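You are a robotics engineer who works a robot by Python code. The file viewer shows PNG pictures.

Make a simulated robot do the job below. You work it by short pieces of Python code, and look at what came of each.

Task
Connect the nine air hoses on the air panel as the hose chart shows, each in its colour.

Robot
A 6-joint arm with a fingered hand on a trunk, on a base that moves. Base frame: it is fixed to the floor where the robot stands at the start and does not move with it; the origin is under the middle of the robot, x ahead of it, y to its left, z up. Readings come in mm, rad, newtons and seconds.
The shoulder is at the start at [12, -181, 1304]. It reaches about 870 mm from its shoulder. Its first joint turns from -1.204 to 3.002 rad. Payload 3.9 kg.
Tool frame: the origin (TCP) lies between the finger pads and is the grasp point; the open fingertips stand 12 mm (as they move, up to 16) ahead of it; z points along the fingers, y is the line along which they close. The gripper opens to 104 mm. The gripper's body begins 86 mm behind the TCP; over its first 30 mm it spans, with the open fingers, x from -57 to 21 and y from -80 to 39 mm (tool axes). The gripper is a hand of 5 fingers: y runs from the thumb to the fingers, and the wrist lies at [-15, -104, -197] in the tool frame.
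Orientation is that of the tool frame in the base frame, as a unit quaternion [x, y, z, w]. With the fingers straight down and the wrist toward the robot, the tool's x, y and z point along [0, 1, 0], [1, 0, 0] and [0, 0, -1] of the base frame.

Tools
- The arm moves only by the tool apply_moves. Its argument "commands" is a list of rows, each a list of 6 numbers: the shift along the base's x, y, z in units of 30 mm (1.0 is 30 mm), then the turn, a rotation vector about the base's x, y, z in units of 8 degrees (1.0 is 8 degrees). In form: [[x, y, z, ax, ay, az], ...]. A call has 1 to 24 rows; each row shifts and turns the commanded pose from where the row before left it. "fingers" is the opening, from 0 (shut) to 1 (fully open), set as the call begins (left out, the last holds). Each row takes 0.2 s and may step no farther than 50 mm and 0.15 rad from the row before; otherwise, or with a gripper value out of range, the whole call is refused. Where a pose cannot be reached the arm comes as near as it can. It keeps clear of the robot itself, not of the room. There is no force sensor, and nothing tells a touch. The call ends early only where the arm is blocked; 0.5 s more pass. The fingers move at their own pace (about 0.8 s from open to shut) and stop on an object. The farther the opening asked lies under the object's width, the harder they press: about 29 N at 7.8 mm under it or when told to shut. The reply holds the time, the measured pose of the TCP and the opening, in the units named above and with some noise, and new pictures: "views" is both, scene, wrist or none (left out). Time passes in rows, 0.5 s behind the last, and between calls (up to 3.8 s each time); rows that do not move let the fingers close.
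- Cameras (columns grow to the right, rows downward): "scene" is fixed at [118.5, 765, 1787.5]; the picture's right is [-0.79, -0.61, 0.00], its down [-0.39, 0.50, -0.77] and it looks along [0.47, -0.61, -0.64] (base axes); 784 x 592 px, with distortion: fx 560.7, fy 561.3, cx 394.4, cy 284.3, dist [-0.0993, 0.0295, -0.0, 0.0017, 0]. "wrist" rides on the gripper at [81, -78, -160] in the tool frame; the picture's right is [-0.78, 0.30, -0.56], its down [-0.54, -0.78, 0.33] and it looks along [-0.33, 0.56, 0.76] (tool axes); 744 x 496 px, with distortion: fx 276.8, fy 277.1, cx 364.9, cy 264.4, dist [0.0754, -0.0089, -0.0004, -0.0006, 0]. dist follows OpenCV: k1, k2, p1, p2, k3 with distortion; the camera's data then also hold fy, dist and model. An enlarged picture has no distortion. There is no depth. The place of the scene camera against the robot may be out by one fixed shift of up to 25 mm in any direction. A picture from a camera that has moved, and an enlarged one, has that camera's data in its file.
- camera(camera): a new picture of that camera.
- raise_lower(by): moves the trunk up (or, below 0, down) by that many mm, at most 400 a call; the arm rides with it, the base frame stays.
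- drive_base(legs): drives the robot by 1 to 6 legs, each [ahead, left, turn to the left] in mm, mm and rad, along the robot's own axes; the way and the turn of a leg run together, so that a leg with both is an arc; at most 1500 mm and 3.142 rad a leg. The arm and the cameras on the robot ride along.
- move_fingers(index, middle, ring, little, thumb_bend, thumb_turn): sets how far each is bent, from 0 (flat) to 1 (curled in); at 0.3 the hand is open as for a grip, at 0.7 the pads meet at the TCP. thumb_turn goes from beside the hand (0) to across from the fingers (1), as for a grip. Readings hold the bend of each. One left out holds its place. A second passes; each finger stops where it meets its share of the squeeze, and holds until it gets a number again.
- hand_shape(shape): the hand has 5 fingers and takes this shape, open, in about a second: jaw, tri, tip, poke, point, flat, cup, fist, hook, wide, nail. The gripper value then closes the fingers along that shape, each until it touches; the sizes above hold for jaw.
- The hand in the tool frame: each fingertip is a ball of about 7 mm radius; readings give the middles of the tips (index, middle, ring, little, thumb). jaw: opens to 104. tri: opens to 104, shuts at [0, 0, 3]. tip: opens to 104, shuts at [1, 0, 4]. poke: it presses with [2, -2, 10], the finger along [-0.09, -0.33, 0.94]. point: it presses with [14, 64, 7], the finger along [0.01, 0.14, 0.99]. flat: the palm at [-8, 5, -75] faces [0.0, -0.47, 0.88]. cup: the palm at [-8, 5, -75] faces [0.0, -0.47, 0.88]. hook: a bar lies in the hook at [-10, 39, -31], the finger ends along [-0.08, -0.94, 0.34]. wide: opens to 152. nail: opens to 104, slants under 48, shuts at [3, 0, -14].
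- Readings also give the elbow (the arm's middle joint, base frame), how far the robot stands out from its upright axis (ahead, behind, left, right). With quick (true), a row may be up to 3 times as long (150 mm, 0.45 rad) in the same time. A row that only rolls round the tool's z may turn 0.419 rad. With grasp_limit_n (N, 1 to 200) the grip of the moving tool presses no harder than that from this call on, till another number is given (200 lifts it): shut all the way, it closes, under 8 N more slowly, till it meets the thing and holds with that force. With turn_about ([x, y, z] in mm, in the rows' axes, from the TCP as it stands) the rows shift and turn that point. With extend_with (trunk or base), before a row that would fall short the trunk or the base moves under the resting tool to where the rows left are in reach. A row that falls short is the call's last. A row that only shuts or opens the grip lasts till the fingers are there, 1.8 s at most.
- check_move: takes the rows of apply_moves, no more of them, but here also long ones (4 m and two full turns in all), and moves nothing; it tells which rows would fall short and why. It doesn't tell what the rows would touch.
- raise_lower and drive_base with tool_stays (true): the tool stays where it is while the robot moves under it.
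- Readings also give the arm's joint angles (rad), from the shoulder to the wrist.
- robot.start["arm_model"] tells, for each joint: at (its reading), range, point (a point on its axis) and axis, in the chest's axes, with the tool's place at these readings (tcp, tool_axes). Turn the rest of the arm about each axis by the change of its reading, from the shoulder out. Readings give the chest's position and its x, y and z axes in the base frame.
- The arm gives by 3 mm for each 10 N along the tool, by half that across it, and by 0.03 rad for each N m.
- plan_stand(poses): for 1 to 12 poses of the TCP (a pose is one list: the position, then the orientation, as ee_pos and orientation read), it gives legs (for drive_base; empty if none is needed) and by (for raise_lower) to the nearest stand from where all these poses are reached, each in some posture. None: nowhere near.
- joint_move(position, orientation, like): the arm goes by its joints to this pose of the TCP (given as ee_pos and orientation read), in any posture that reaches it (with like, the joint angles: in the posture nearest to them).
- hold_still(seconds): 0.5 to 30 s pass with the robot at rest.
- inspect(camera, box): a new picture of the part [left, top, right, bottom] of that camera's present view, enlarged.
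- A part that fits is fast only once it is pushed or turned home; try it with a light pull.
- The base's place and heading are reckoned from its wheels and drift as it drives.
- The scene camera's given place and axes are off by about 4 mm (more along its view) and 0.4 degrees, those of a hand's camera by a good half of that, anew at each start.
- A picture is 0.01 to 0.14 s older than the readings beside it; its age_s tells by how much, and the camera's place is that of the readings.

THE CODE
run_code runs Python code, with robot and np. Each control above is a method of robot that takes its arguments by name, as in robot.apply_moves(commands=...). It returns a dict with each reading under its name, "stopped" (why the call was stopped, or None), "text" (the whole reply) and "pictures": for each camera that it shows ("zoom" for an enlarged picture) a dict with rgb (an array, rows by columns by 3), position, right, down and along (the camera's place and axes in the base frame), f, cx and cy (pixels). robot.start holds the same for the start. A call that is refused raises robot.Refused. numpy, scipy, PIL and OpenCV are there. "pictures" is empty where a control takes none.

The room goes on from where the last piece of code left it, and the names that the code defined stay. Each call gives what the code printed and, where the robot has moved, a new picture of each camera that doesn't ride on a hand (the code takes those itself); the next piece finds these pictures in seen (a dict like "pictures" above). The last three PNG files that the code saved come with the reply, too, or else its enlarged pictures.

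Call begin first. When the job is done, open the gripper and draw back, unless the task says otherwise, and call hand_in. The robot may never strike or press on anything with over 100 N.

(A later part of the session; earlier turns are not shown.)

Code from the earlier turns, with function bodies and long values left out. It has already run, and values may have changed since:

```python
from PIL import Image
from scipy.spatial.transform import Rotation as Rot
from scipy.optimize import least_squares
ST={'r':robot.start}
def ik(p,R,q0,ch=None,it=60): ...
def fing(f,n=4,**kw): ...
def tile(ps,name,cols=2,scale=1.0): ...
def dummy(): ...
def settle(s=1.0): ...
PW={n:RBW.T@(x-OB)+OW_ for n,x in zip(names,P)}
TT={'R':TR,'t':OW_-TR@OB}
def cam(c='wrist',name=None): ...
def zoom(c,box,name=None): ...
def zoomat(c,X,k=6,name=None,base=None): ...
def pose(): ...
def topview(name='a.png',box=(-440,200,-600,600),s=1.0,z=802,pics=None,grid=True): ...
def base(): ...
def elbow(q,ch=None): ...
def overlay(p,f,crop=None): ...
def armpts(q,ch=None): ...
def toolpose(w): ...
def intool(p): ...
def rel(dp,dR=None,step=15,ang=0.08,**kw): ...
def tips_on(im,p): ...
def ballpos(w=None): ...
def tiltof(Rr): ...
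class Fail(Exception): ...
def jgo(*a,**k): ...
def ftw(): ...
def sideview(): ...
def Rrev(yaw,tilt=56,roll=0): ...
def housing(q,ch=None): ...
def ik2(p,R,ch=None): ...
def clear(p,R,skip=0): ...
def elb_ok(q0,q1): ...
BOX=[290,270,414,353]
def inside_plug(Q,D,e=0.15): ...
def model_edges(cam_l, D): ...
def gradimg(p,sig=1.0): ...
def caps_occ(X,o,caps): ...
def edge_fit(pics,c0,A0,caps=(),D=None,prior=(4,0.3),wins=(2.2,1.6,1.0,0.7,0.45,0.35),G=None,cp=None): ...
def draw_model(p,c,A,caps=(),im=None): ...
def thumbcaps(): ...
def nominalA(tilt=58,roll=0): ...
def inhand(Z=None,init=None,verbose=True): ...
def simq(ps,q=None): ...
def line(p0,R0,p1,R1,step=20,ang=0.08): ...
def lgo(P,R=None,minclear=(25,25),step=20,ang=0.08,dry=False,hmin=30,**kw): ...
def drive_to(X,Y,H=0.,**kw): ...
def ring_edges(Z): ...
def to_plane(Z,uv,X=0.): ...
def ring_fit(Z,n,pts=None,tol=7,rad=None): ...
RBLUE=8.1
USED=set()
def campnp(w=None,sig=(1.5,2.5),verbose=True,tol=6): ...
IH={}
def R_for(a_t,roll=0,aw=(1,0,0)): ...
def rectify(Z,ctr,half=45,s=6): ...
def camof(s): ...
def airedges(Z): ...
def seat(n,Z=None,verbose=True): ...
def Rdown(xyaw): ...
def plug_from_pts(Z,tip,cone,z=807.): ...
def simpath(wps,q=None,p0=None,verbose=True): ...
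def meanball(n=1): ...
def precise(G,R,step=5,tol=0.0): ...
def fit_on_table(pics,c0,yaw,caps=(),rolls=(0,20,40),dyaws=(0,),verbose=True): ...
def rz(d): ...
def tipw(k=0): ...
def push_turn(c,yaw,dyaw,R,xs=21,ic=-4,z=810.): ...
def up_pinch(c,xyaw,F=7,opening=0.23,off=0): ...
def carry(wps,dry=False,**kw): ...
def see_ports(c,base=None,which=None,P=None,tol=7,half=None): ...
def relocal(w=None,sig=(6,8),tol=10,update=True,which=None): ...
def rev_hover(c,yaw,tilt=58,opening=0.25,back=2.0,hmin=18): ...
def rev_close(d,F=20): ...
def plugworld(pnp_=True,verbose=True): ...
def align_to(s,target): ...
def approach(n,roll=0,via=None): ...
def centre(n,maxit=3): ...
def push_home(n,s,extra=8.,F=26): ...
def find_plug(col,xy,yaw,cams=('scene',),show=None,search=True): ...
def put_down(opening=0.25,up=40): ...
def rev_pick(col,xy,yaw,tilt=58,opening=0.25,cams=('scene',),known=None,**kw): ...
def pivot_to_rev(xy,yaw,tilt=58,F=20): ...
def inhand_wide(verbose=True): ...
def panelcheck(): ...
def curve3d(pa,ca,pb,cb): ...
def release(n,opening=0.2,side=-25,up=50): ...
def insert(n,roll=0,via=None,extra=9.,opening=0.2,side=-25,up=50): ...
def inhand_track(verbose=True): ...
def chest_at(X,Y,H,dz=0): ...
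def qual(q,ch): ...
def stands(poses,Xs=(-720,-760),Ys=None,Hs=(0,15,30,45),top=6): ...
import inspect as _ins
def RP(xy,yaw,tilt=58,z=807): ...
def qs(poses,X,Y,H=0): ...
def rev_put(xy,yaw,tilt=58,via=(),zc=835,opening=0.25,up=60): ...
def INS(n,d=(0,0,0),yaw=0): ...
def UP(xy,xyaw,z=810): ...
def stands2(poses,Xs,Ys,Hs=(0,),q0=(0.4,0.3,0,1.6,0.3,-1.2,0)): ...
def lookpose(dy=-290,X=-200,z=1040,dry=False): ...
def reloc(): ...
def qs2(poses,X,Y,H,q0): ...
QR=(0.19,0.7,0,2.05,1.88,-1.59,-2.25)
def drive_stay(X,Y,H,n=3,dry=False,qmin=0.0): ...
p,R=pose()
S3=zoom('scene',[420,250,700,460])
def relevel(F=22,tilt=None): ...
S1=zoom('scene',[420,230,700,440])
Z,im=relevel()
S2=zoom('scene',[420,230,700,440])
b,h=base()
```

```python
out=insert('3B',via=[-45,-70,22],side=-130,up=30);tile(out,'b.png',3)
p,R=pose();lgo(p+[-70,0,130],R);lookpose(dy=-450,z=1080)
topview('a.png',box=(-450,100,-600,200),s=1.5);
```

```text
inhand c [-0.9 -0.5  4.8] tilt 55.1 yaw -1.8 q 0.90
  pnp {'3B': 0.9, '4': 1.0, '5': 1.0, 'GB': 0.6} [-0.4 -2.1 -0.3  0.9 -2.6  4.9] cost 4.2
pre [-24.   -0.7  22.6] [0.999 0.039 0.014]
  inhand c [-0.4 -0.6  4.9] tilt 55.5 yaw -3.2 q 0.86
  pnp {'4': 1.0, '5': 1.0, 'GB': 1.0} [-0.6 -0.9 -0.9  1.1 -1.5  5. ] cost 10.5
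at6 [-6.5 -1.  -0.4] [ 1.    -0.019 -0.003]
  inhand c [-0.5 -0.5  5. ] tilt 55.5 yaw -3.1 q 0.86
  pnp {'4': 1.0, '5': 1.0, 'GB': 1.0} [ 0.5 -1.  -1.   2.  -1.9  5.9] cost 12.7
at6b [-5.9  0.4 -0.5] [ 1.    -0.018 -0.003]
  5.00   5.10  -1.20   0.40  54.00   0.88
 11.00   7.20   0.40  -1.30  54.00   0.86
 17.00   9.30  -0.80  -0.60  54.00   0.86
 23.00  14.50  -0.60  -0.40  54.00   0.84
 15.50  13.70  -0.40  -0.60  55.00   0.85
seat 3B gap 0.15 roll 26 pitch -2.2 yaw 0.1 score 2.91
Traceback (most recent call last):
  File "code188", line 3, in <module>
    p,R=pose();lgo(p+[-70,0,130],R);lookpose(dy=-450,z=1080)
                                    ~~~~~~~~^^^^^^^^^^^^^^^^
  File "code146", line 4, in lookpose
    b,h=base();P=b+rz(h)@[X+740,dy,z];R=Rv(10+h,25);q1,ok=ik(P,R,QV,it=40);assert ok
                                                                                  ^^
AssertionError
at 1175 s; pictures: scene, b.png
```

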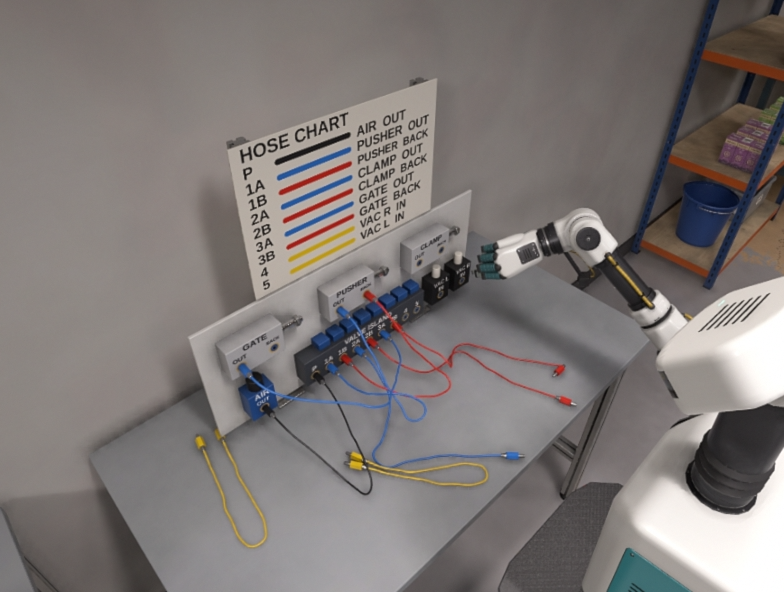

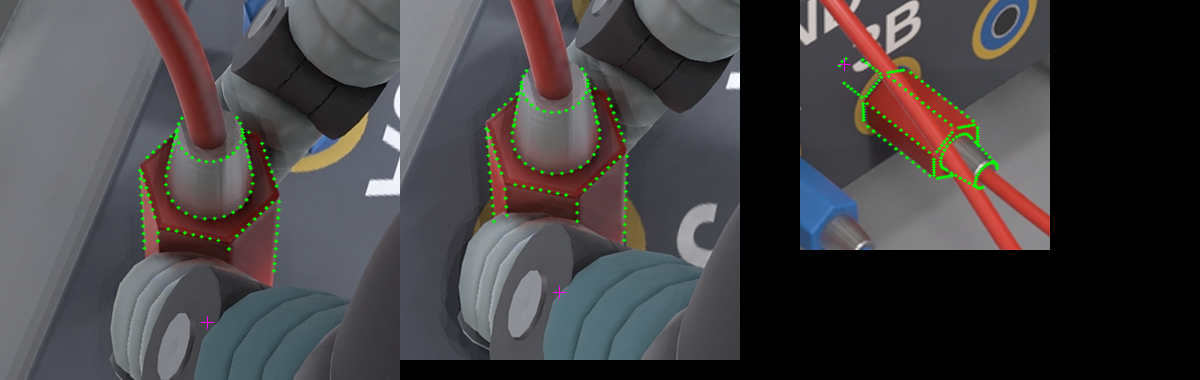

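```python
Z1=zoomat('scene',[-320,-295,807],10);Z2=zoomat('scene',[-160,-150,820],7)
tile([Z1['rgb'],Z2['rgb']],'b.png',2)
topview('a.png',box=(-450,100,-600,200),s=1.5);
```

```text
at 1175 s; pictures: b.png, a.png
```

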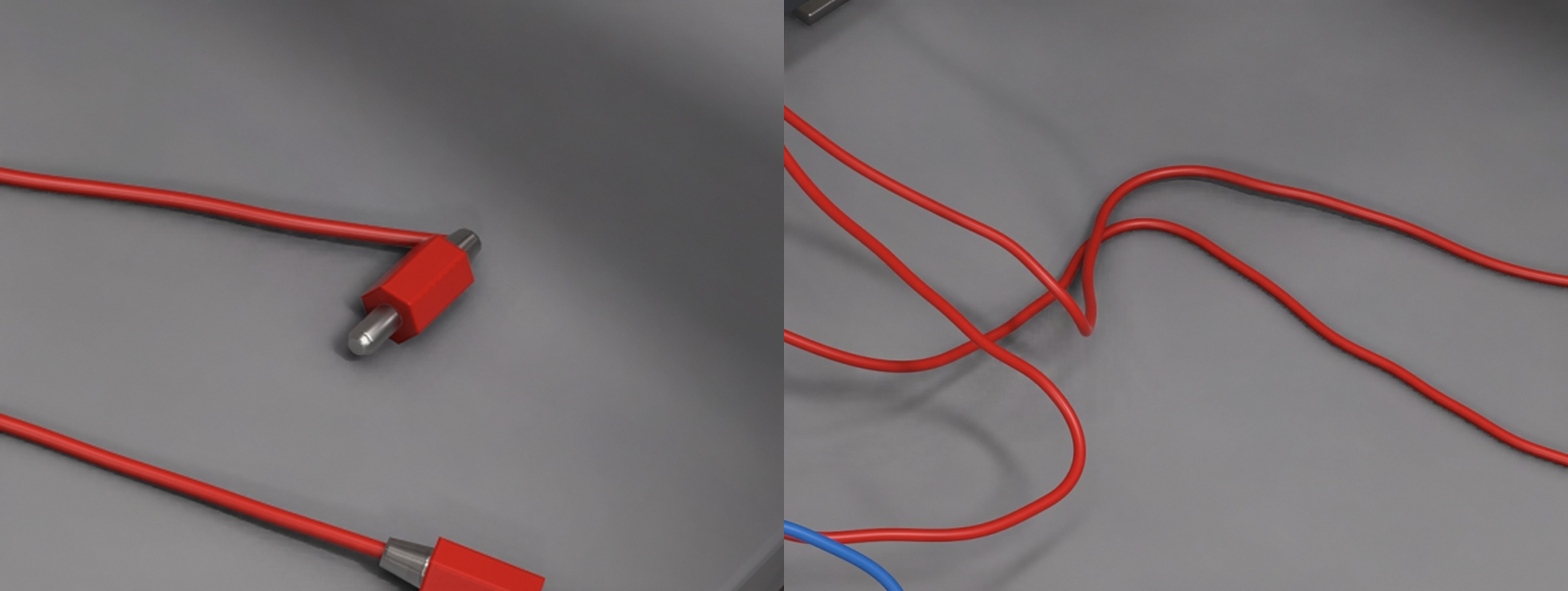

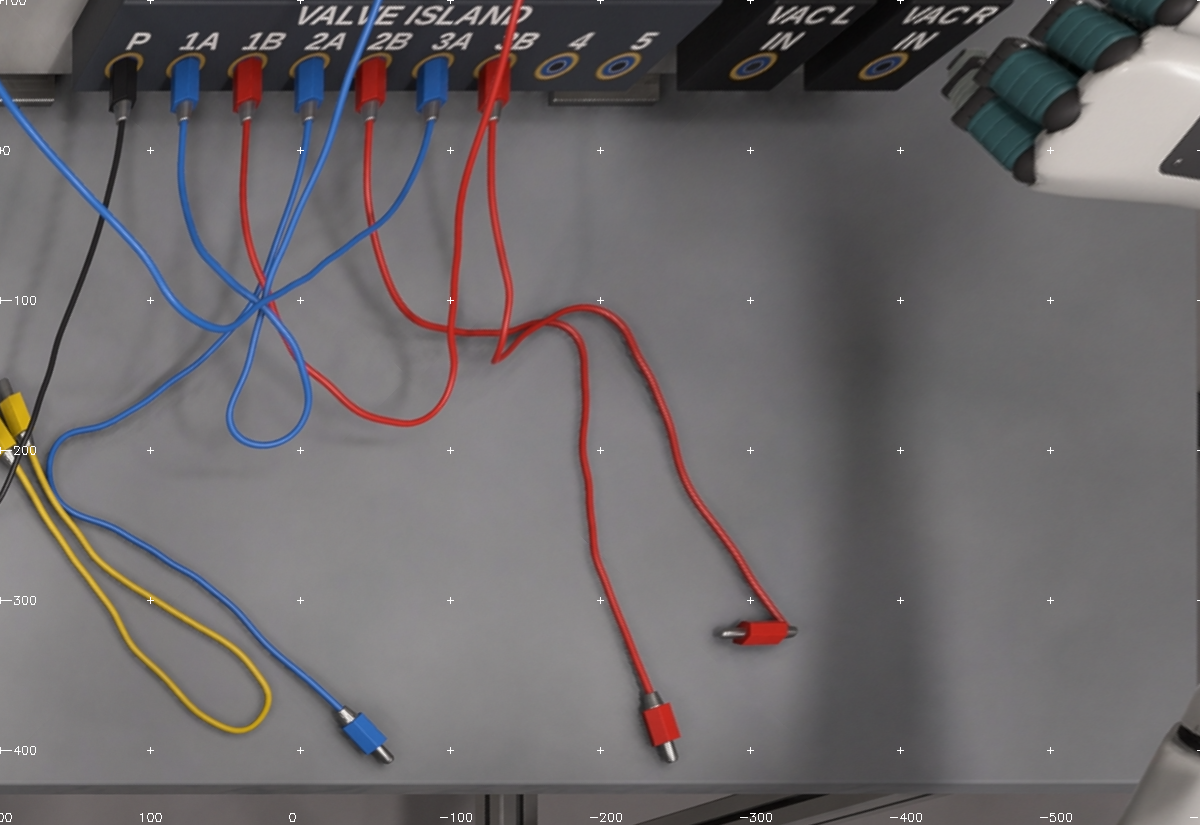

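```python
kr=find_plug('r',(-323,-303),90,search=False);print(kr[:2]);Image.fromarray(kr[2]).save('a.png')
PS=[RP(kr[0],kr[1],58,900),RP(kr[0],kr[1]),RP((-280,-290),60,58,960)]
o=stands2(PS,Xs=(-745,-780),Ys=range(-560,-200,40),Hs=(30,38,45),q0=QR)
```

```text
plug [-322.953 -303.111  804.963] yaw 91.1 pitch 0.1 score 121/157
(array([-323.73 , -301.271,  807.01 ]), np.float64(91.10690186076661))
(0.26, -780, -560, 45, [0.36, 0.35, 1.6, 1.21, -1.68, -2.46], [0.44, 0.44, 2.11, 1.61, -1.36, -1.7])
(0.22, -780, -520, 45, [0.25, 0.47, 1.67, 1.37, -1.62, -2.46], [0.35, 0.66, 2.18, 1.75, -1.18, -1.67])
(0.19, -780, -480, 38, [0.3, 0.38, 1.65, 1.39, -1.76, -2.49], [0.4, 0.55, 2.16, 1.72, -1.33, -1.74])
(0.19, -780, -440, 38, [0.19, 0.51, 1.7, 1.59, -1.71, -2.51], [0.32, 0.82, 2.21, 1.85, -1.11, -1.78])
at 1175 s; pictures: a.png
```

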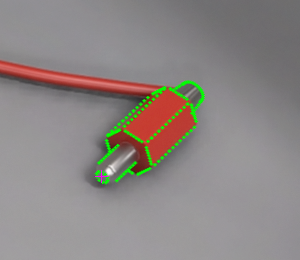

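```python
lookpose(z=1070)
drive_to(-780,-490,0);drive_to(-780,-490,41);reloc()
t=find_plug('r',(-385,-235),-160);print(t[:2])
P,R=RP(kr[0],kr[1],58,930);q1,ok=ik(P,R,np.array(QR),it=40);jgo(P,R,q1);settle(0.5)
kw_=find_plug('r',kr[0],kr[1],cams=('wrist',),search=False);print(kw_[:2]);Image.fromarray(kw_[2]).save('a.png')
```

```text
base (array([-781.568, -502.924,    0.   ]), np.float64(-0.03398397188268083)) None
base (array([-777.257, -487.827,    0.   ]), np.float64(41.73463929315433)) None
relocal ['4', '5', 'VL', 'CO', 'CB'] [ 4.7 -0.5  0.6  1.1  0.1  0.1] cost 0.5
relocal ['4', '5', 'VL', 'CO', 'CB'] [ 0.7 -0.3  0.8  1.6  1.4  0.8] cost 0.6
(array([-771.79 , -488.964,   -0.   ]), np.float64(41.78590201286513))
plug [-384.577 -235.981  806.883] yaw -160.3 pitch -1.8 score 176/212
(array([-384.701, -235.655,  807.275]), np.float64(-160.3045141055424))
plug [-323.415 -300.044  804.247] yaw 91.2 pitch -0.2 score 124/166
(array([-321.841, -303.537,  807.033]), np.float64(91.16161728056191))
at 1192 s; pictures: scene, a.png
```

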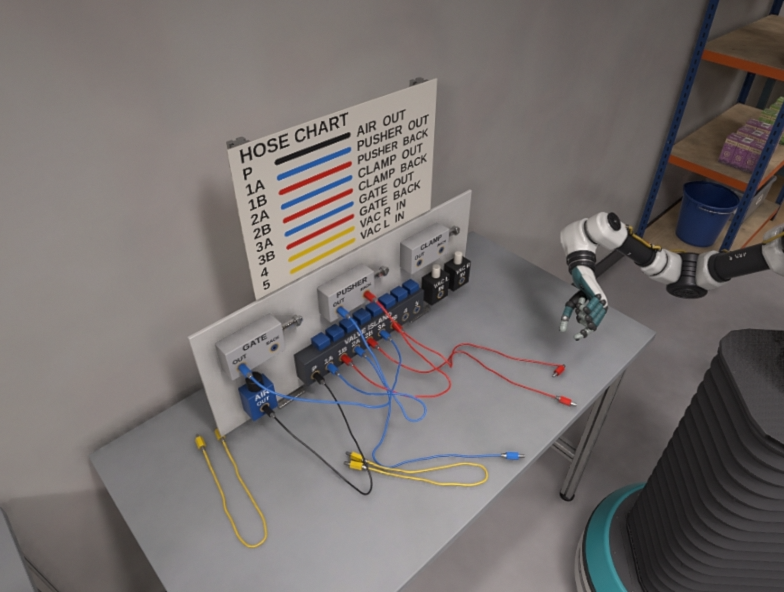

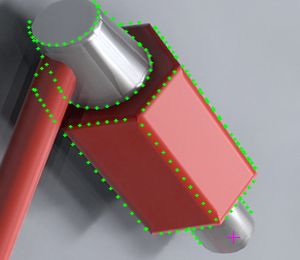

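```python
kk=(np.array([-322.8,-302.3,806.5]),91.1,kw_[2])
out=rev_pick('r',kk[0],kk[1],tilt=58,opening=0.2,known=kk,back=1.0);tile(out,'a.png',3)
```

```text
plug [-322.247 -301.969  806.698] yaw 91.3 pitch -0.1 score 122/159
 wrist offset [0.57  0.293 0.206]
ball z 807.8 widths 6.3 6.2
inhand c [ 0.301 -2.626  5.718] tilt 58.7 yaw -5.4 tip [-13.148  -5.06   27.835] score 89/112
  inhand c [ 0.3 -2.6  5.8] tilt 58.6 yaw -5.4 q 0.80
Traceback (most recent call last):
  File "code192", line 3, in <module>
    out=rev_pick('r',kk[0],kk[1],tilt=58,opening=0.2,known=kk,back=1.0);tile(out,'a.png',3)
  File "code92", line 9, in rev_pick
    if IH['q']<0.6 or ST['r']['width']<7 or np.linalg.norm(c-[-1,0,5])>4.5: tile(out,'a.png',3);raise Fail('poor grip')
                                                                                                ^^^^^^^^^^^^^^^^^^^^^^^
Fail: poor grip
at 1201 s; pictures: scene, a.png
```

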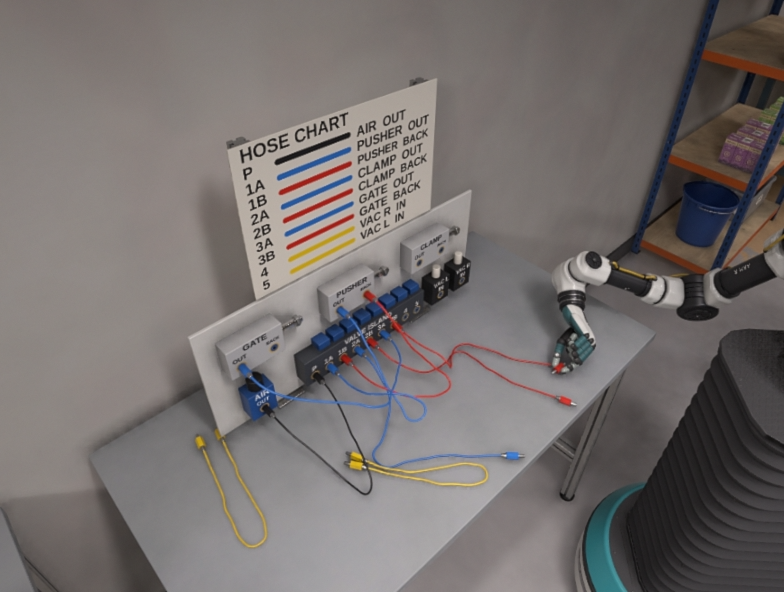

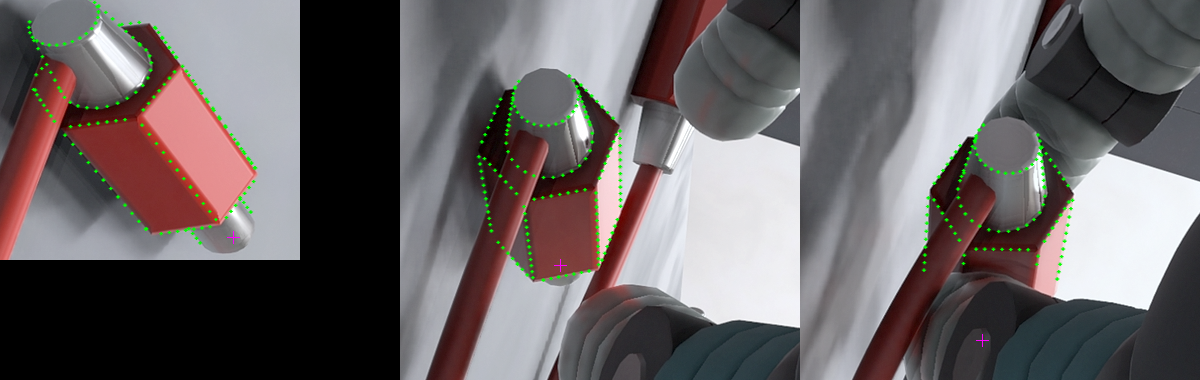

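```python
print(ST['r']['fingertips'],ST['r']['width'],ST['r']['bend']);r=settle(0.5);print(r['fingertips'],r['width'])
c,A,im=inhand_track()
for k_ in (0,4): print((A.T@(np.array(r['fingertips'][k_])-c)).round(1))
Z=zoom('wrist',BOX);Z2=zoomat('scene',[-322,-302,815],10);tile([Z['rgb'],Z2['rgb']],'a.png',2)
```

```text
[[1.6, 9.9, 3.9], [-8.7, -2.0, -58.1], [-25.3, -4.9, -65.1], [-35.8, -5.9, -70.0], [-0.8, -14.3, 3.1]] 6.2 [0.66, 1.0, 1.0, 1.0, 0.67, 1.0]
[[0.4, 10.6, 5.0], [-8.7, -2.0, -58.1], [-25.0, -3.3, -65.2], [-36.8, -6.0, -69.6], [-0.8, -14.3, 3.1]] 6.2
  inhand c [ 0.3 -2.6  5.8] tilt 58.5 yaw -5.1 q 0.79
[-1.9 12.9 -2. ]
[ -0.7 -11.2   4.5]
at 1201 s; pictures: scene, a.png
```

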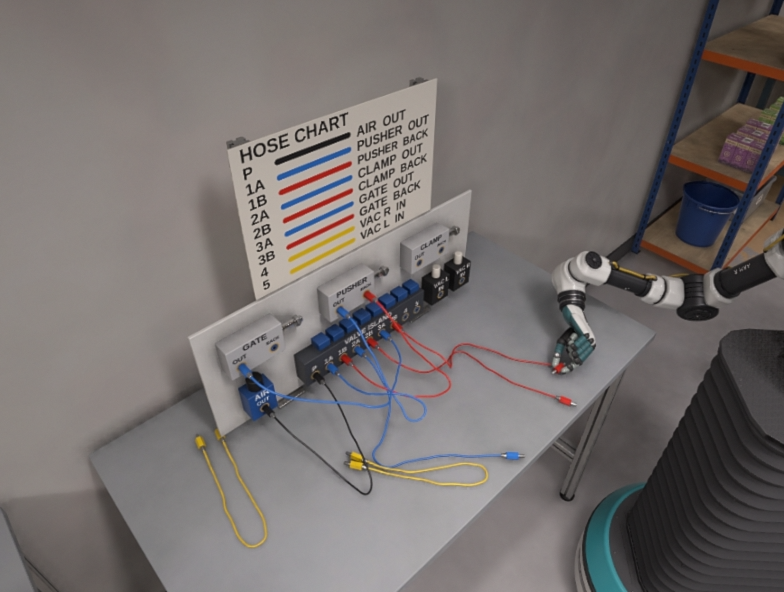

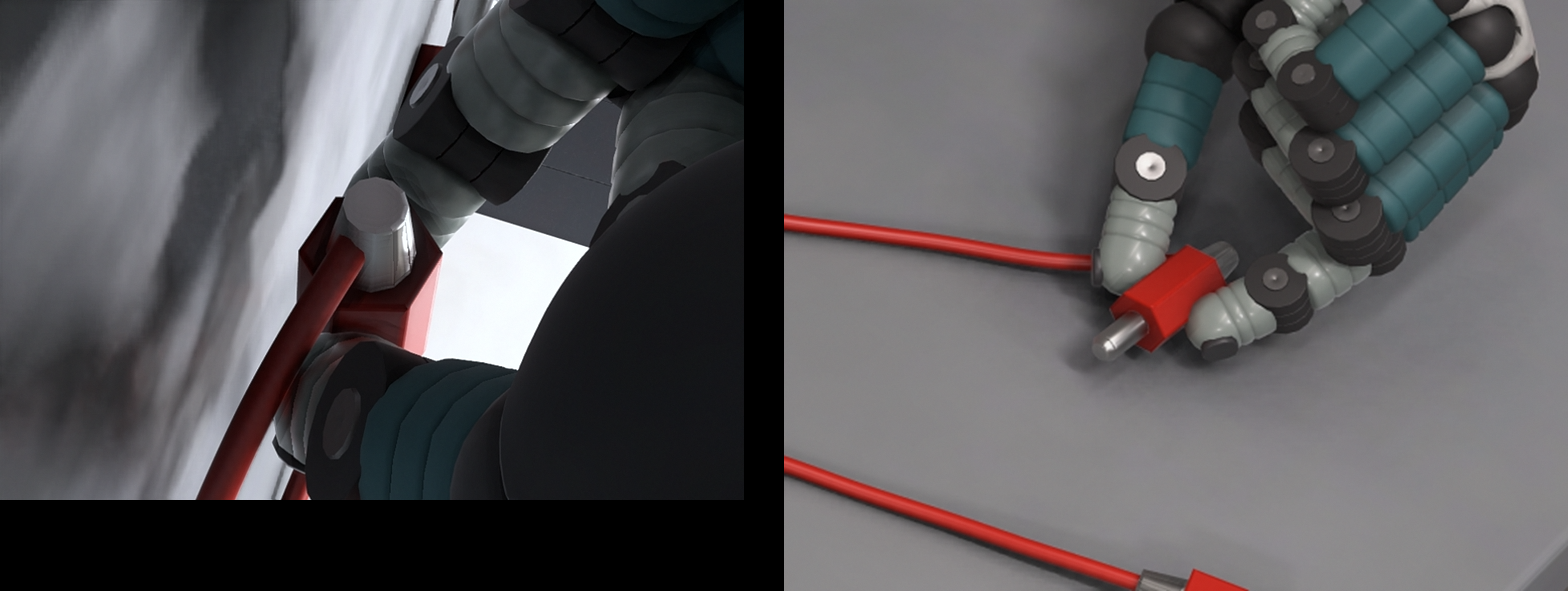

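```python
ims=[]
rel([0,0,50],step=8);ims.append(inhand_track()[2])
lgo(*RP((-290,-280),85,58,960));ims.append(inhand_track()[2])
drive_stay(-780,-400,28,n=2)
lgo(*RP((-260,-270),65,58,1040));ims.append(inhand_track()[2])
tile(ims,'a.png',3,0.7);w=cam('wrist','w.png')
```

```text
inhand c [ 0.3 -2.6  5.9] tilt 58.7 yaw -4.9 q 0.73
  inhand c [ 0.3 -2.6  5.8] tilt 58.3 yaw -5.0 q 0.73
base (array([-784.503, -400.39 ,   -0.   ]), np.float64(27.576548693620715)) None tool moved [ 0.7 -2.   0.2] [ 0.59  0.41  0.    1.79  1.74 -1.89 -2.11]
  inhand c [-0.7 -1.9  7.6] tilt 57.6 yaw -5.3 q 0.72
at 1211 s; pictures: scene, a.png, w.png
```

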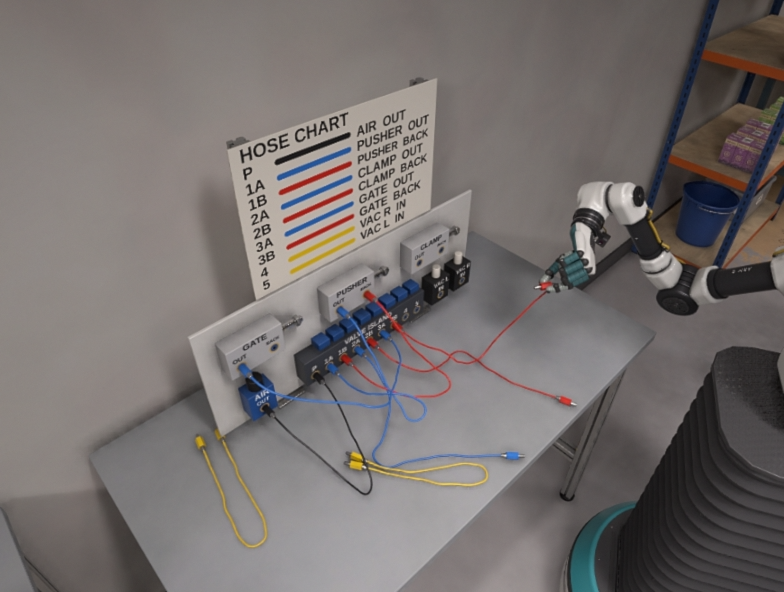

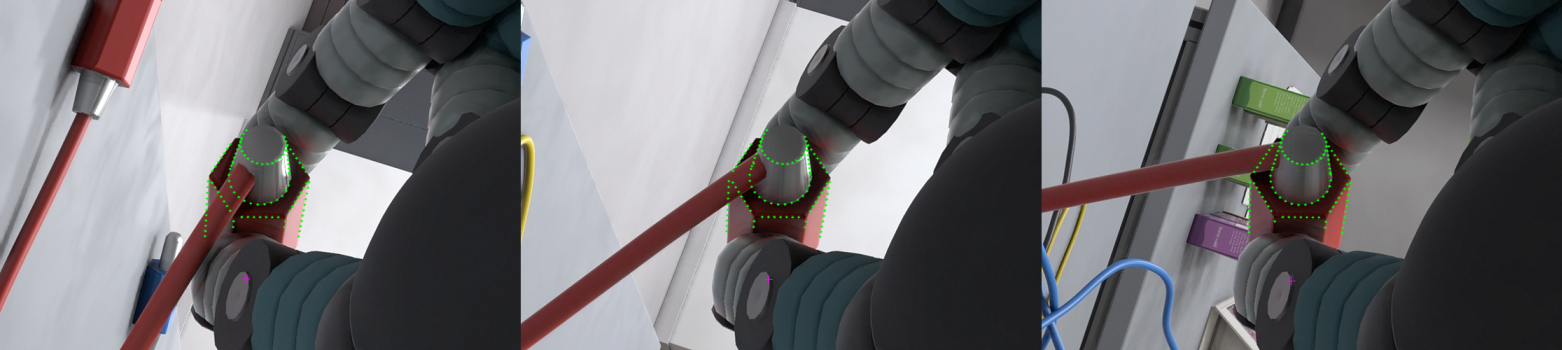

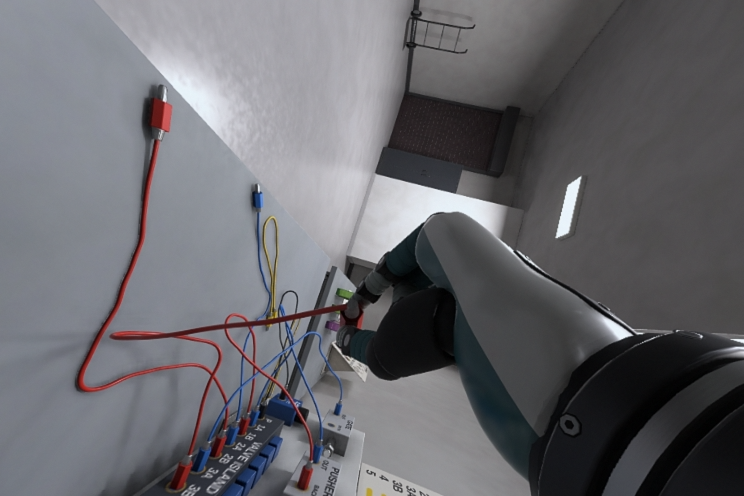

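```python
ims=[]
lgo(*RP((-240,-300),35,58,1020));drive_stay(-755,-150,0,n=3);ims.append(inhand_track()[2])
lgo(*RP((-230,-330),-25,58,1000));drive_stay(-745,10,0,n=1);ims.append(inhand_track()[2])
carry([RP((-235,-380),-70,58,950),RP((-245,-425),-105,58,900)]);ims.append(inhand_track()[2])
tile(ims,'a.png',3,0.7);w=cam('wrist','w.png')
```

```text
base (array([-754.3  , -153.671,   -0.   ]), np.float64(-0.21190437022421227)) None tool moved [ 0.2 -3.6 -2. ] [ 0.54  0.58  0.    2.05  1.65 -1.54 -1.78]
  inhand c [ 0.2 -2.5  6.4] tilt 58.1 yaw -4.0 q 0.83
lgo: ok True jump 0.15 clear [196.45  214.285] housing [266.943 252.185] elbow 2000 q [ 0.36 -0.27  0.    2.35  0.08 -1.56 -1.54] would fall short: row 13 (row 13: the arm would meet the robot's body; short by 2.0 mm and 0.087 rad; another posture of the arm reaches the last pose; with extend_with the robot looks for a place from which the rows are in reach)
fingertips at the l
Traceback (most recent call last):
  File "code195", line 4, in <module>
    lgo(*RP((-230,-330),-25,58,1000));drive_stay(-745,10,0,n=1);ims.append(inhand_track()[2])
    ~~~^^^^^^^^^^^^^^^^^^^^^^^^^^^^^^
  File "code54", line 10, in lgo
    raise Fail('lgo')
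Fail: lgo
at 1224 s; pictures: scene, 2242_zoom.png
```

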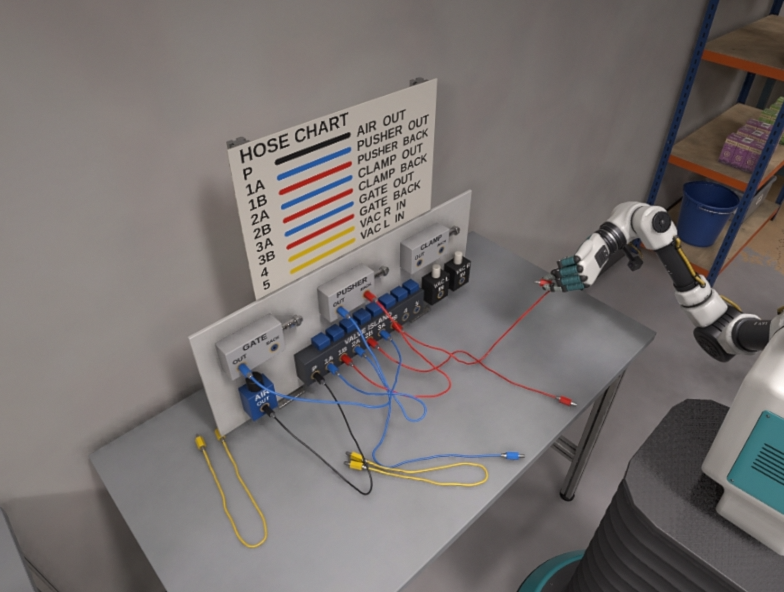

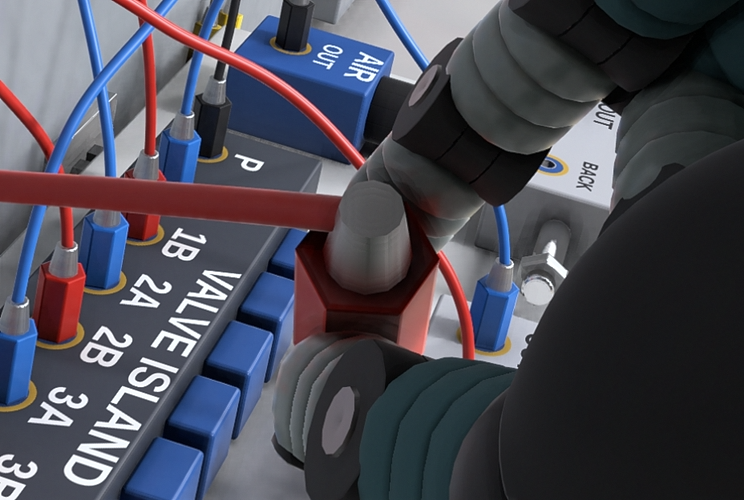

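```python
ims=[]
lgo(*RP((-230,-330),5,58,1000));drive_stay(-760,30,0,n=1);ims.append(inhand_track()[2])
carry([RP((-230,-350),-35,58,980),RP((-235,-385),-70,58,950)]);ims.append(inhand_track()[2])
carry([RP((-245,-425),-105,58,900)]);ims.append(inhand_track()[2])
tile(ims,'a.png',3,0.7);w=cam('wrist','w.png')
```

```text
(-0.25, [0.11, 1.4, 1.91, 2.13, -0.71, -2.0])
Traceback (most recent call last):
  File "code196", line 3, in <module>
    lgo(*RP((-230,-330),5,58,1000));drive_stay(-760,30,0,n=1);ims.append(inhand_track()[2])
                                    ~~~~~~~~~~^^^^^^^^^^^^^^^
  File "code158", line 16, in drive_stay
    raise Fail('drive_stay')
Fail: drive_stay
at 1226 s; pictures: scene
```

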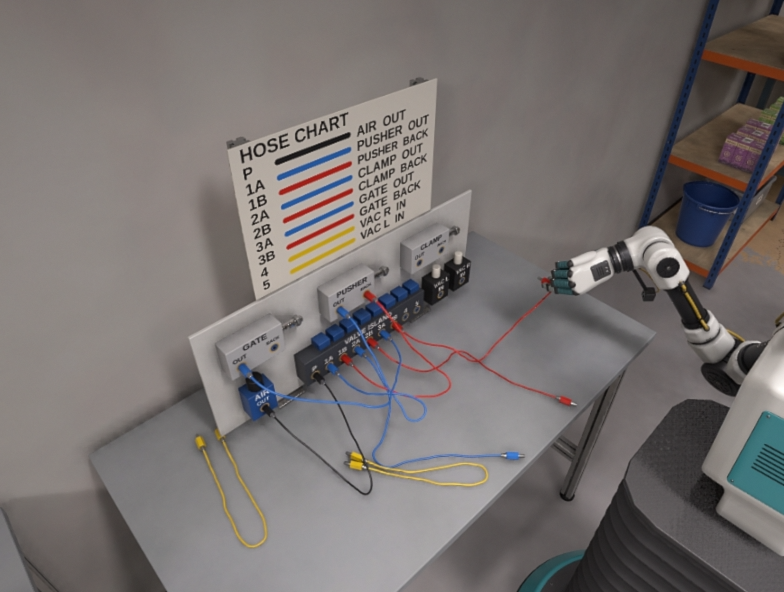

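```python
ims=[]
drive_stay(-765,-50,0,n=1)
carry([RP((-230,-350),-35,58,980)]);ims.append(inhand_track()[2])
drive_stay(-765,30,0,n=1)
carry([RP((-235,-385),-70,58,950)]);ims.append(inhand_track()[2])
carry([RP((-245,-425),-105,58,900)]);ims.append(inhand_track()[2])
tile(ims,'a.png',3,0.7);w=cam('wrist','w.png')
```

```text
base (array([-765.317,  -37.566,   -0.   ]), np.float64(-0.3837917087634594)) None tool moved [-0.3  0.5 -1.2] [ 0.23  1.04  0.    2.12  1.54 -0.89 -1.57]
  inhand c [-0.2 -2.2  6.5] tilt 57.7 yaw -3.2 q 0.93
base (array([-761.539,   29.326,   -0.   ]), np.float64(-0.44108748827654176)) None tool moved [-0.8 -1.  -1.4] [ 0.1   0.79  0.    2.2   0.51 -0.96 -0.81]
  inhand c [-0.3 -1.9  7. ] tilt 58.0 yaw -2.3 q 0.88
  inhand c [ 0.1 -2.6  6.4] tilt 57.8 yaw -3.5 q 0.89
at 1236 s; pictures: scene, a.png, w.png
```

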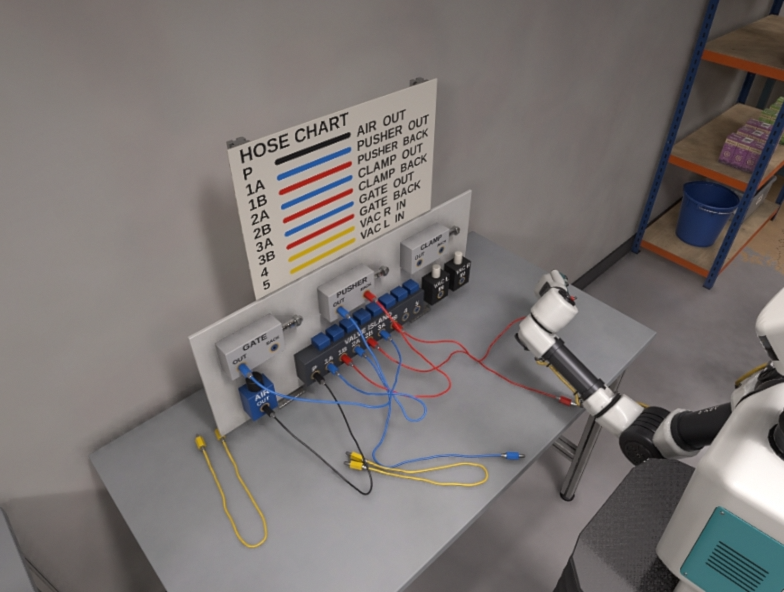

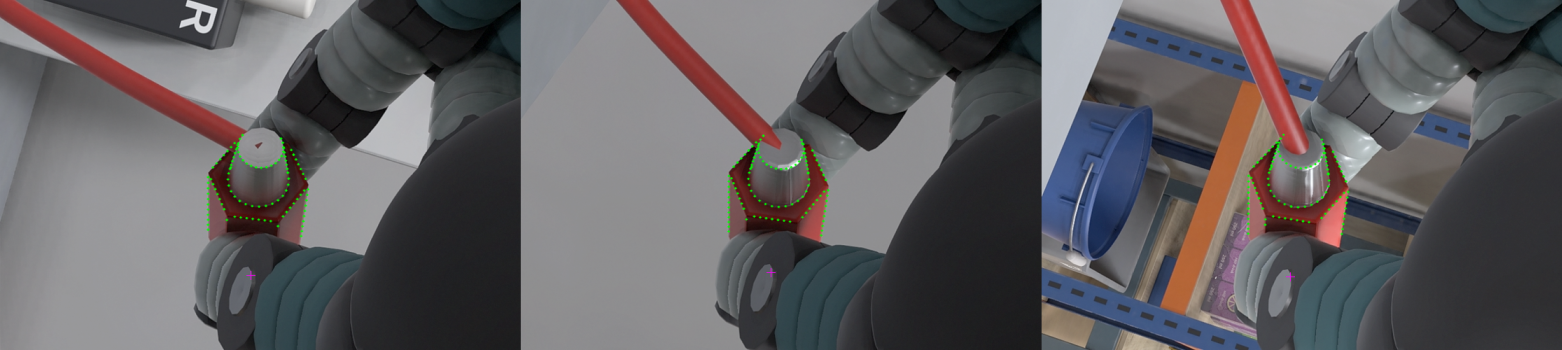

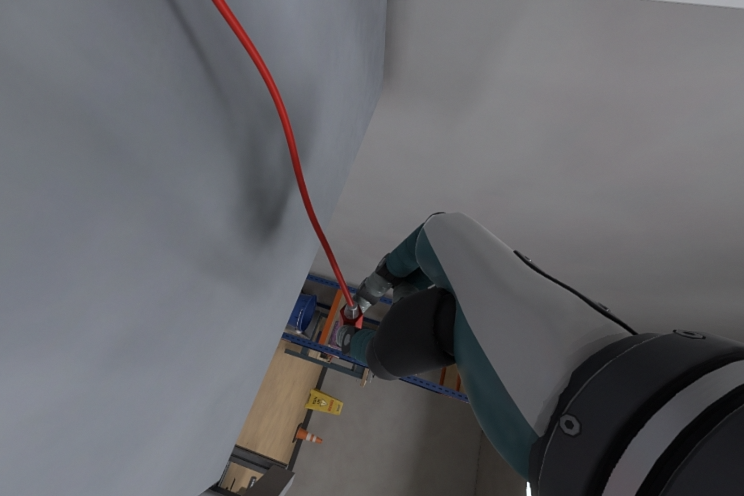

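```python
ims=[]
carry([RP((-250,-440),-110,56,830)]);settle(1);ims.append(inhand_track()[2])
carry([RP((-240,-400),-85,56,880),RP((-230,-350),-60,56,930)]);ims.append(inhand_track()[2])
carry([RP((-180,-290),-20,58,1020),RP((-160,-250),0,58,1150)]);ims.append(inhand_track()[2])
tile(ims,'a.png',3,0.7);w=cam('wrist','w.png')
```

```text
inhand c [ 0.4 -2.8  6.4] tilt 58.2 yaw -1.5 q 0.91
  inhand c [-0.2 -2.2  7.1] tilt 58.0 yaw -2.6 q 0.87
  inhand c [ 0.5 -2.4  7. ] tilt 55.5 yaw -1.3 q 0.88
at 1247 s; pictures: scene, a.png, w.png
```

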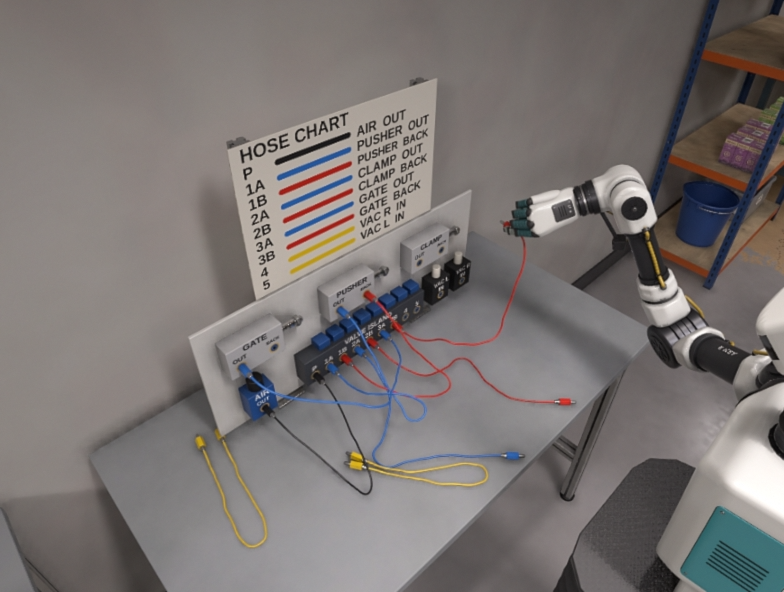

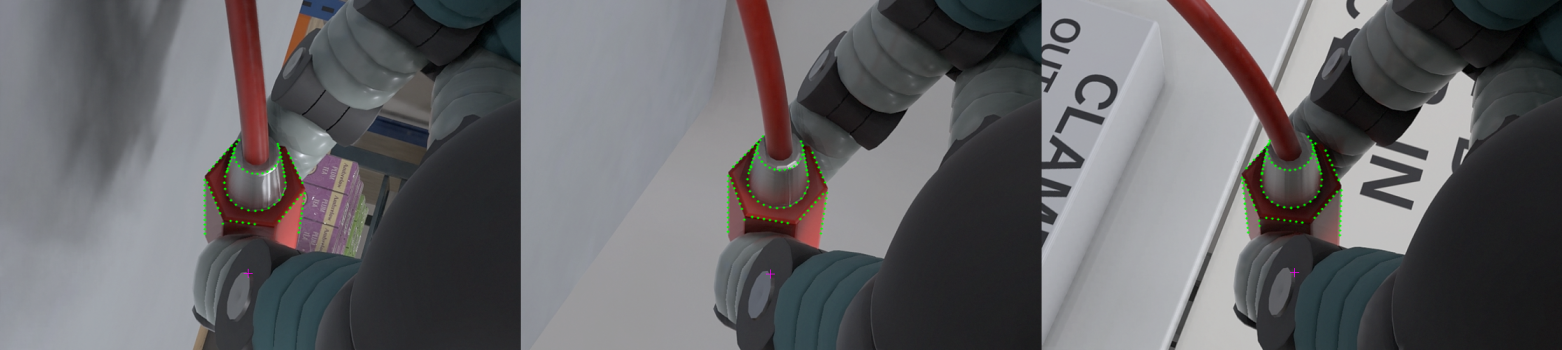

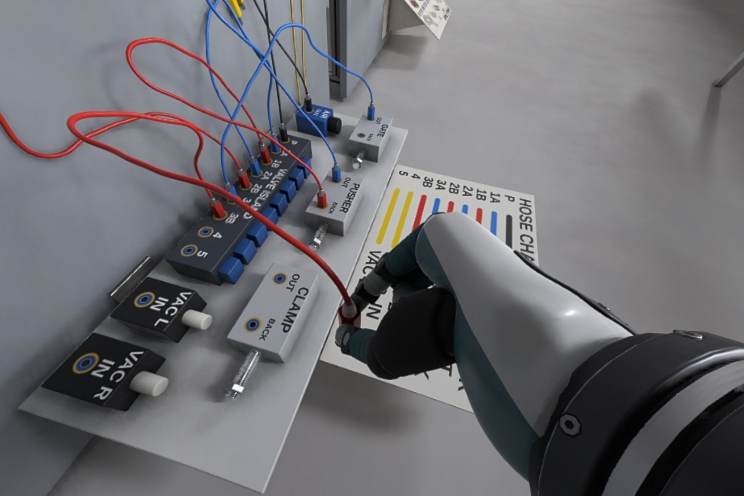

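```python
ims=[]
b,h=base();drive_to(b[0]+10,b[1]+250,0);ims.append(zoom('scene',[250,230,530,440])['rgb'])
b,h=base();drive_to(b[0],b[1]+120,0);ims.append(zoom('scene',[250,230,530,440])['rgb'])
p,R=pose();lgo(p+[25,0,-20],R)
b,h=base();drive_to(b[0],b[1]+70,0)
p,R=pose();lgo(p+[20,25,-50],R);print(pose()[0],base());inhand_track()
reloc();tile(ims,'a.png',2,0.8);w=cam('wrist','w.png')
```

```text
base (array([-753.963,  279.687,   -0.   ]), np.float64(-0.21190437022421227)) None
base (array([-751.75,  398.97,   -0.  ]), np.float64(-0.44108748827654176)) None
base (array([-750.437,  467.389,   -0.   ]), np.float64(-0.49838326778962416)) None
[-107.671  215.309 1081.3  ] (array([-750.396,  467.194,   -0.   ]), np.float64(-0.49838326778962416))
  inhand c [ 0.1 -2.9  7.1] tilt 53.1 yaw -2.2 q 0.86
too few ports ['GB']
too few ports ['GB']
(array([-750.396,  467.194,   -0.   ]), np.float64(-0.49838326778962416))
at 1256 s; pictures: scene, a.png, w.png
```

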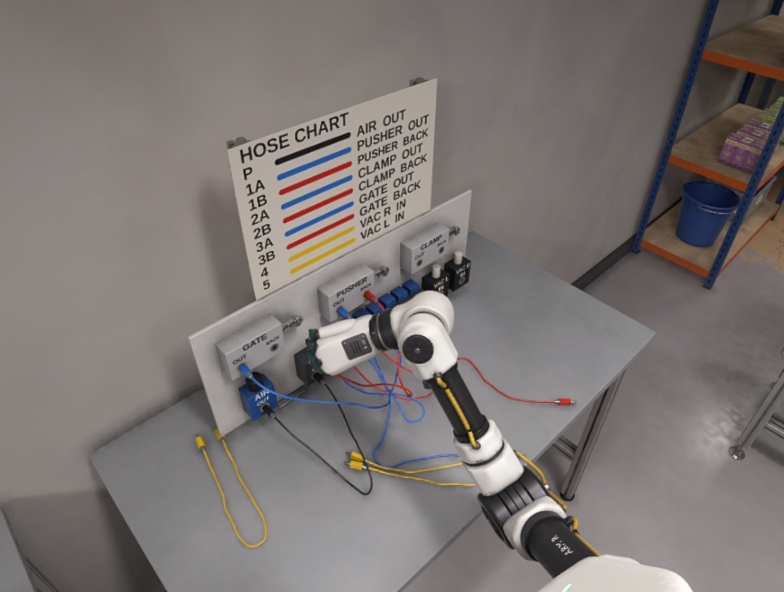

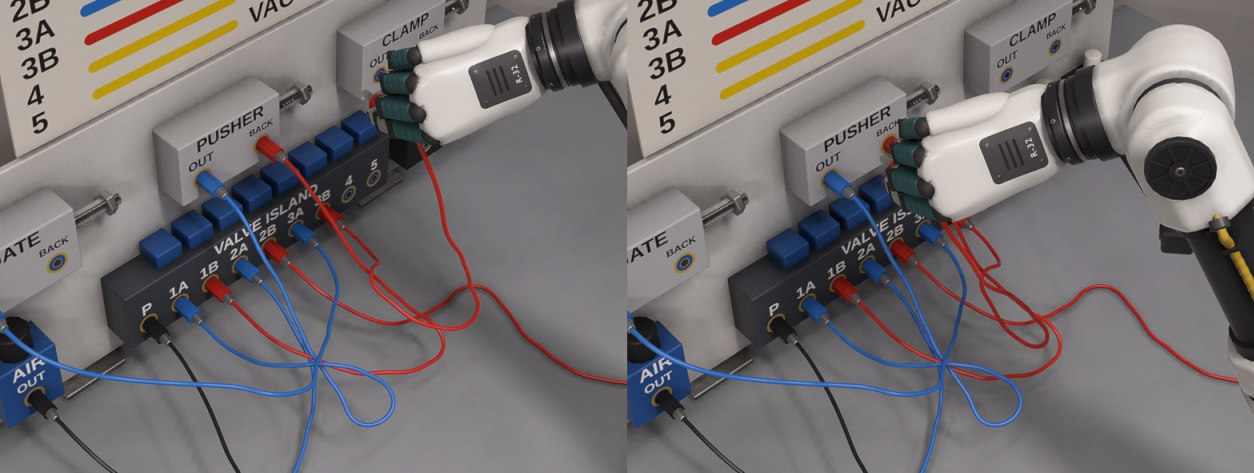

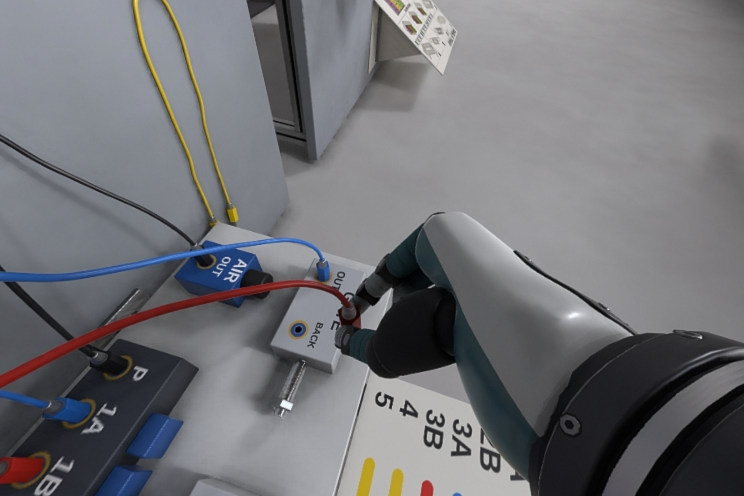

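```python
def see_all(w,tol=12):
    keep=set(USED);USED.clear()
    try: return see_ports('wrist',w,tol=tol)
    finally: USED.update(keep)
def reloc_multi(obs,update=True,sig=(10,12)):
    c0=np.mean([o['pos'] for ob in obs for o in ob.values()],0)
    def res(x):
        Rz=Rot.from_rotvec(x[3:]/1000).as_matrix();out=[]
        for ob in obs:
            for n,o in ob.items():
                c=Rz@(o['pos']-c0)+c0+x[:3];X=(Rz@o['R']).T@(PW[n]-c);out+=list((X[:2]/X[2]-o['xy'])*277/(0.2 if (o['cov']>0.7 and n not in USED) else 0.45))
        return np.r_[out,x[:3]/[sig[0],sig[0],1.5],x[3:]/[2.5,2.5,sig[1]]]
    s=least_squares(res,np.zeros(6),loss='soft_l1',f_scale=1.5);x=s.x;sd=np.sqrt(np.diag(np.linalg.inv(s.jac.T@s.jac)));print('multi',x.round(1),'sd',sd.round(1),'cost %.1f'%s.cost)
    if update:
        Rz=Rot.from_euler('z',x[5]/1000).as_matrix();TT['R']=Rz@TT['R'];TT['t']=Rz@(TT['t']-c0)+c0+[x[0],x[1],0]
obs=[see_all(cam())]
rel([5,15,-35],step=10);settle(0.7);obs.append(see_all(cam()))
for ob in obs: print({n:(round(o['cov'],2),round(o['r'],2),o['off'].round(1).tolist()) for n,o in ob.items()})
reloc_multi(obs,update=False);print(RBLUE);dummy()
```

```text
{'P': (0.51, 8.1, [-5.6, 4.3]), '1A': (0.66, 8.1, [-4.8, 3.9]), '1B': (0.6, 8.1, [-4.1, 3.4]), 'AIR': (0.57, 8.1, [-9.7, 5.6]), 'GO': (0.57, 8.1, [-10.4, 1.3]), 'GB': (1.0, np.float64(7.8), [-8.0, 1.1])}
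{'P': (0.51, 8.1, [-5.8, 4.0]), '1A': (0.49, 8.1, [-5.3, 3.8]), 'AIR': (0.37, 8.1, [-10.1, 4.7]), 'GO': (0.51, 8.1, [-10.3, 1.0]), 'GB': (1.0, np.float64(7.82), [-7.9, 0.8])}
multi [-6.8  2.4  0.8 -0.1  0.1 11.8] sd [0.5 1.4 0.7 1.5 2.2 4. ] cost 7.9
8.1
at 1259 s; pictures: scene
```

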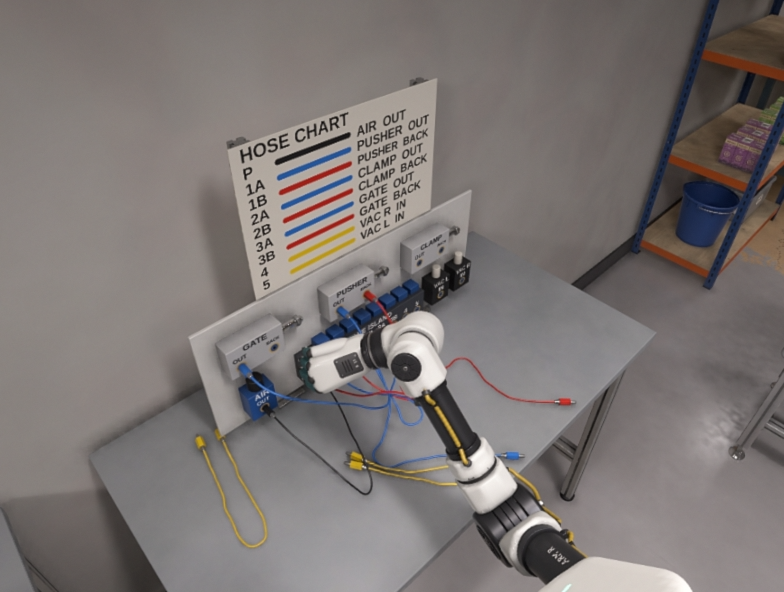

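```python
reloc_multi(obs)
src=_ins.getsource(see_ports).replace("n in USED or ","").replace("def see_ports","def see_ports");exec(src,globals())
ob=see_ports('wrist',cam(),tol=6);print({n:(round(o['cov'],2),round(o['r'],2),o['off'].round(1).tolist()) for n,o in ob.items()})
fing(0,1,grasp_limit_n=24)
out=insert('GB',side=-20,up=60);tile(out,'a.png',3)
```

```text
multi [-6.8  2.4  0.8 -0.1  0.1 11.8] sd [0.5 1.4 0.7 1.5 2.2 4. ] cost 7.9
{'P': (0.51, 8.1, [-0.3, -0.2]), '1A': (0.69, 8.1, [-0.3, -0.3]), 'GO': (0.49, 8.1, [-0.4, -0.5]), 'GB': (1.0, np.float64(8.05), [-0.2, -0.5])}
  inhand c [ 0.2 -3.1  6.4] tilt 53.1 yaw 1.5 q 0.88
  pnp {'P': 0.5, '1A': 0.7, 'AIR': 0.7, 'GO': 0.6, 'GB': 0.9} [ 0.3 -0.1  0.5  0.8 -0.2  2.8] cost 1.4
pre [-24.5   2.   22.5] [0.997 0.071 0.   ]
  inhand c [ 0.2 -3.1  6.5] tilt 53.4 yaw 1.5 q 0.88
  pnp {'P': 0.6, '1A': 0.7, 'AIR': 0.7} [-1.8 -0.5  0.9 -0.4  0.3  1.2] cost 1.7
at6 [-6.2 -0.5  0.5] [ 1.    -0.005 -0.002]
  inhand c [ 0.2 -2.6  6.3] tilt 53.4 yaw -1.6 q 0.89
  pnp {'P': 0.6, '1A': 0.7, 'AIR': 0.7} [-1.  -0.8  1.  -0.7 -0.1  0.8] cost 1.1
at6b [-6.  -0.4 -0.4] [ 0.998 -0.058 -0.002]
  inhand c [ 0.2 -2.7  6.2] tilt 53.4 yaw -1.7 q 0.91
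  pnp {'P': 0.6, '1A': 0.7, 'AIR': 0.7} [-1.  -0.8  1.1 -0.7 -0.1  0.9] cost 1.1
 centre [-6.1 -0.5 -0.4] [ 0.998 -0.06  -0.002]
  inhand c [ 0.5 -2.4  6.4] tilt 53.6 yaw -1.2 q 0.89
  pnp {'P': 0.5, '1A': 0.7, 'AIR': 0.6} [-0.7 -0.6  0.6 -1.9 -0.   2.2] cost 1.4
 centre [-6.2 -0.5 -0.5] [ 1.     0.006 -0.008]
  inhand c [ 0.4 -2.3  6.6] tilt 53.7 yaw -1.2 q 0.89
  pnp {'P': 0.5, '1A': 0.7, 'AIR': 0.6} [-0.4  0.3  0.   0.8  0.2  0.8] cost 0.7
 centre [-6.8  1.   0.1] [1.    0.007 0.004]
  inhand c [ 0.4 -2.4  6.5] tilt 53.6 yaw -1.3 q 0.88
  pnp {'P': 0.5, '1A': 0.7, 'AIR': 0.6} [ 0.1 -0.8  0.9 -0.8 -0.6  1.1] cost 1.2
  5.00   4.30  -0.90   0.40  55.00   0.88
 11.00   8.60  -0.20   1.60  54.00   0.87
 17.00  12.80  -0.40  -0.70  54.00   0.87
 23.00  14.80  -0.50   0.60  54.00   0.88
 15.50  14.10  -0.00   0.70  54.00   0.88
seat GB gap 1.14 roll 26 pitch 1.4 yaw 1.0 score 3.92
at 1280 s; pictures: scene, a.png
```

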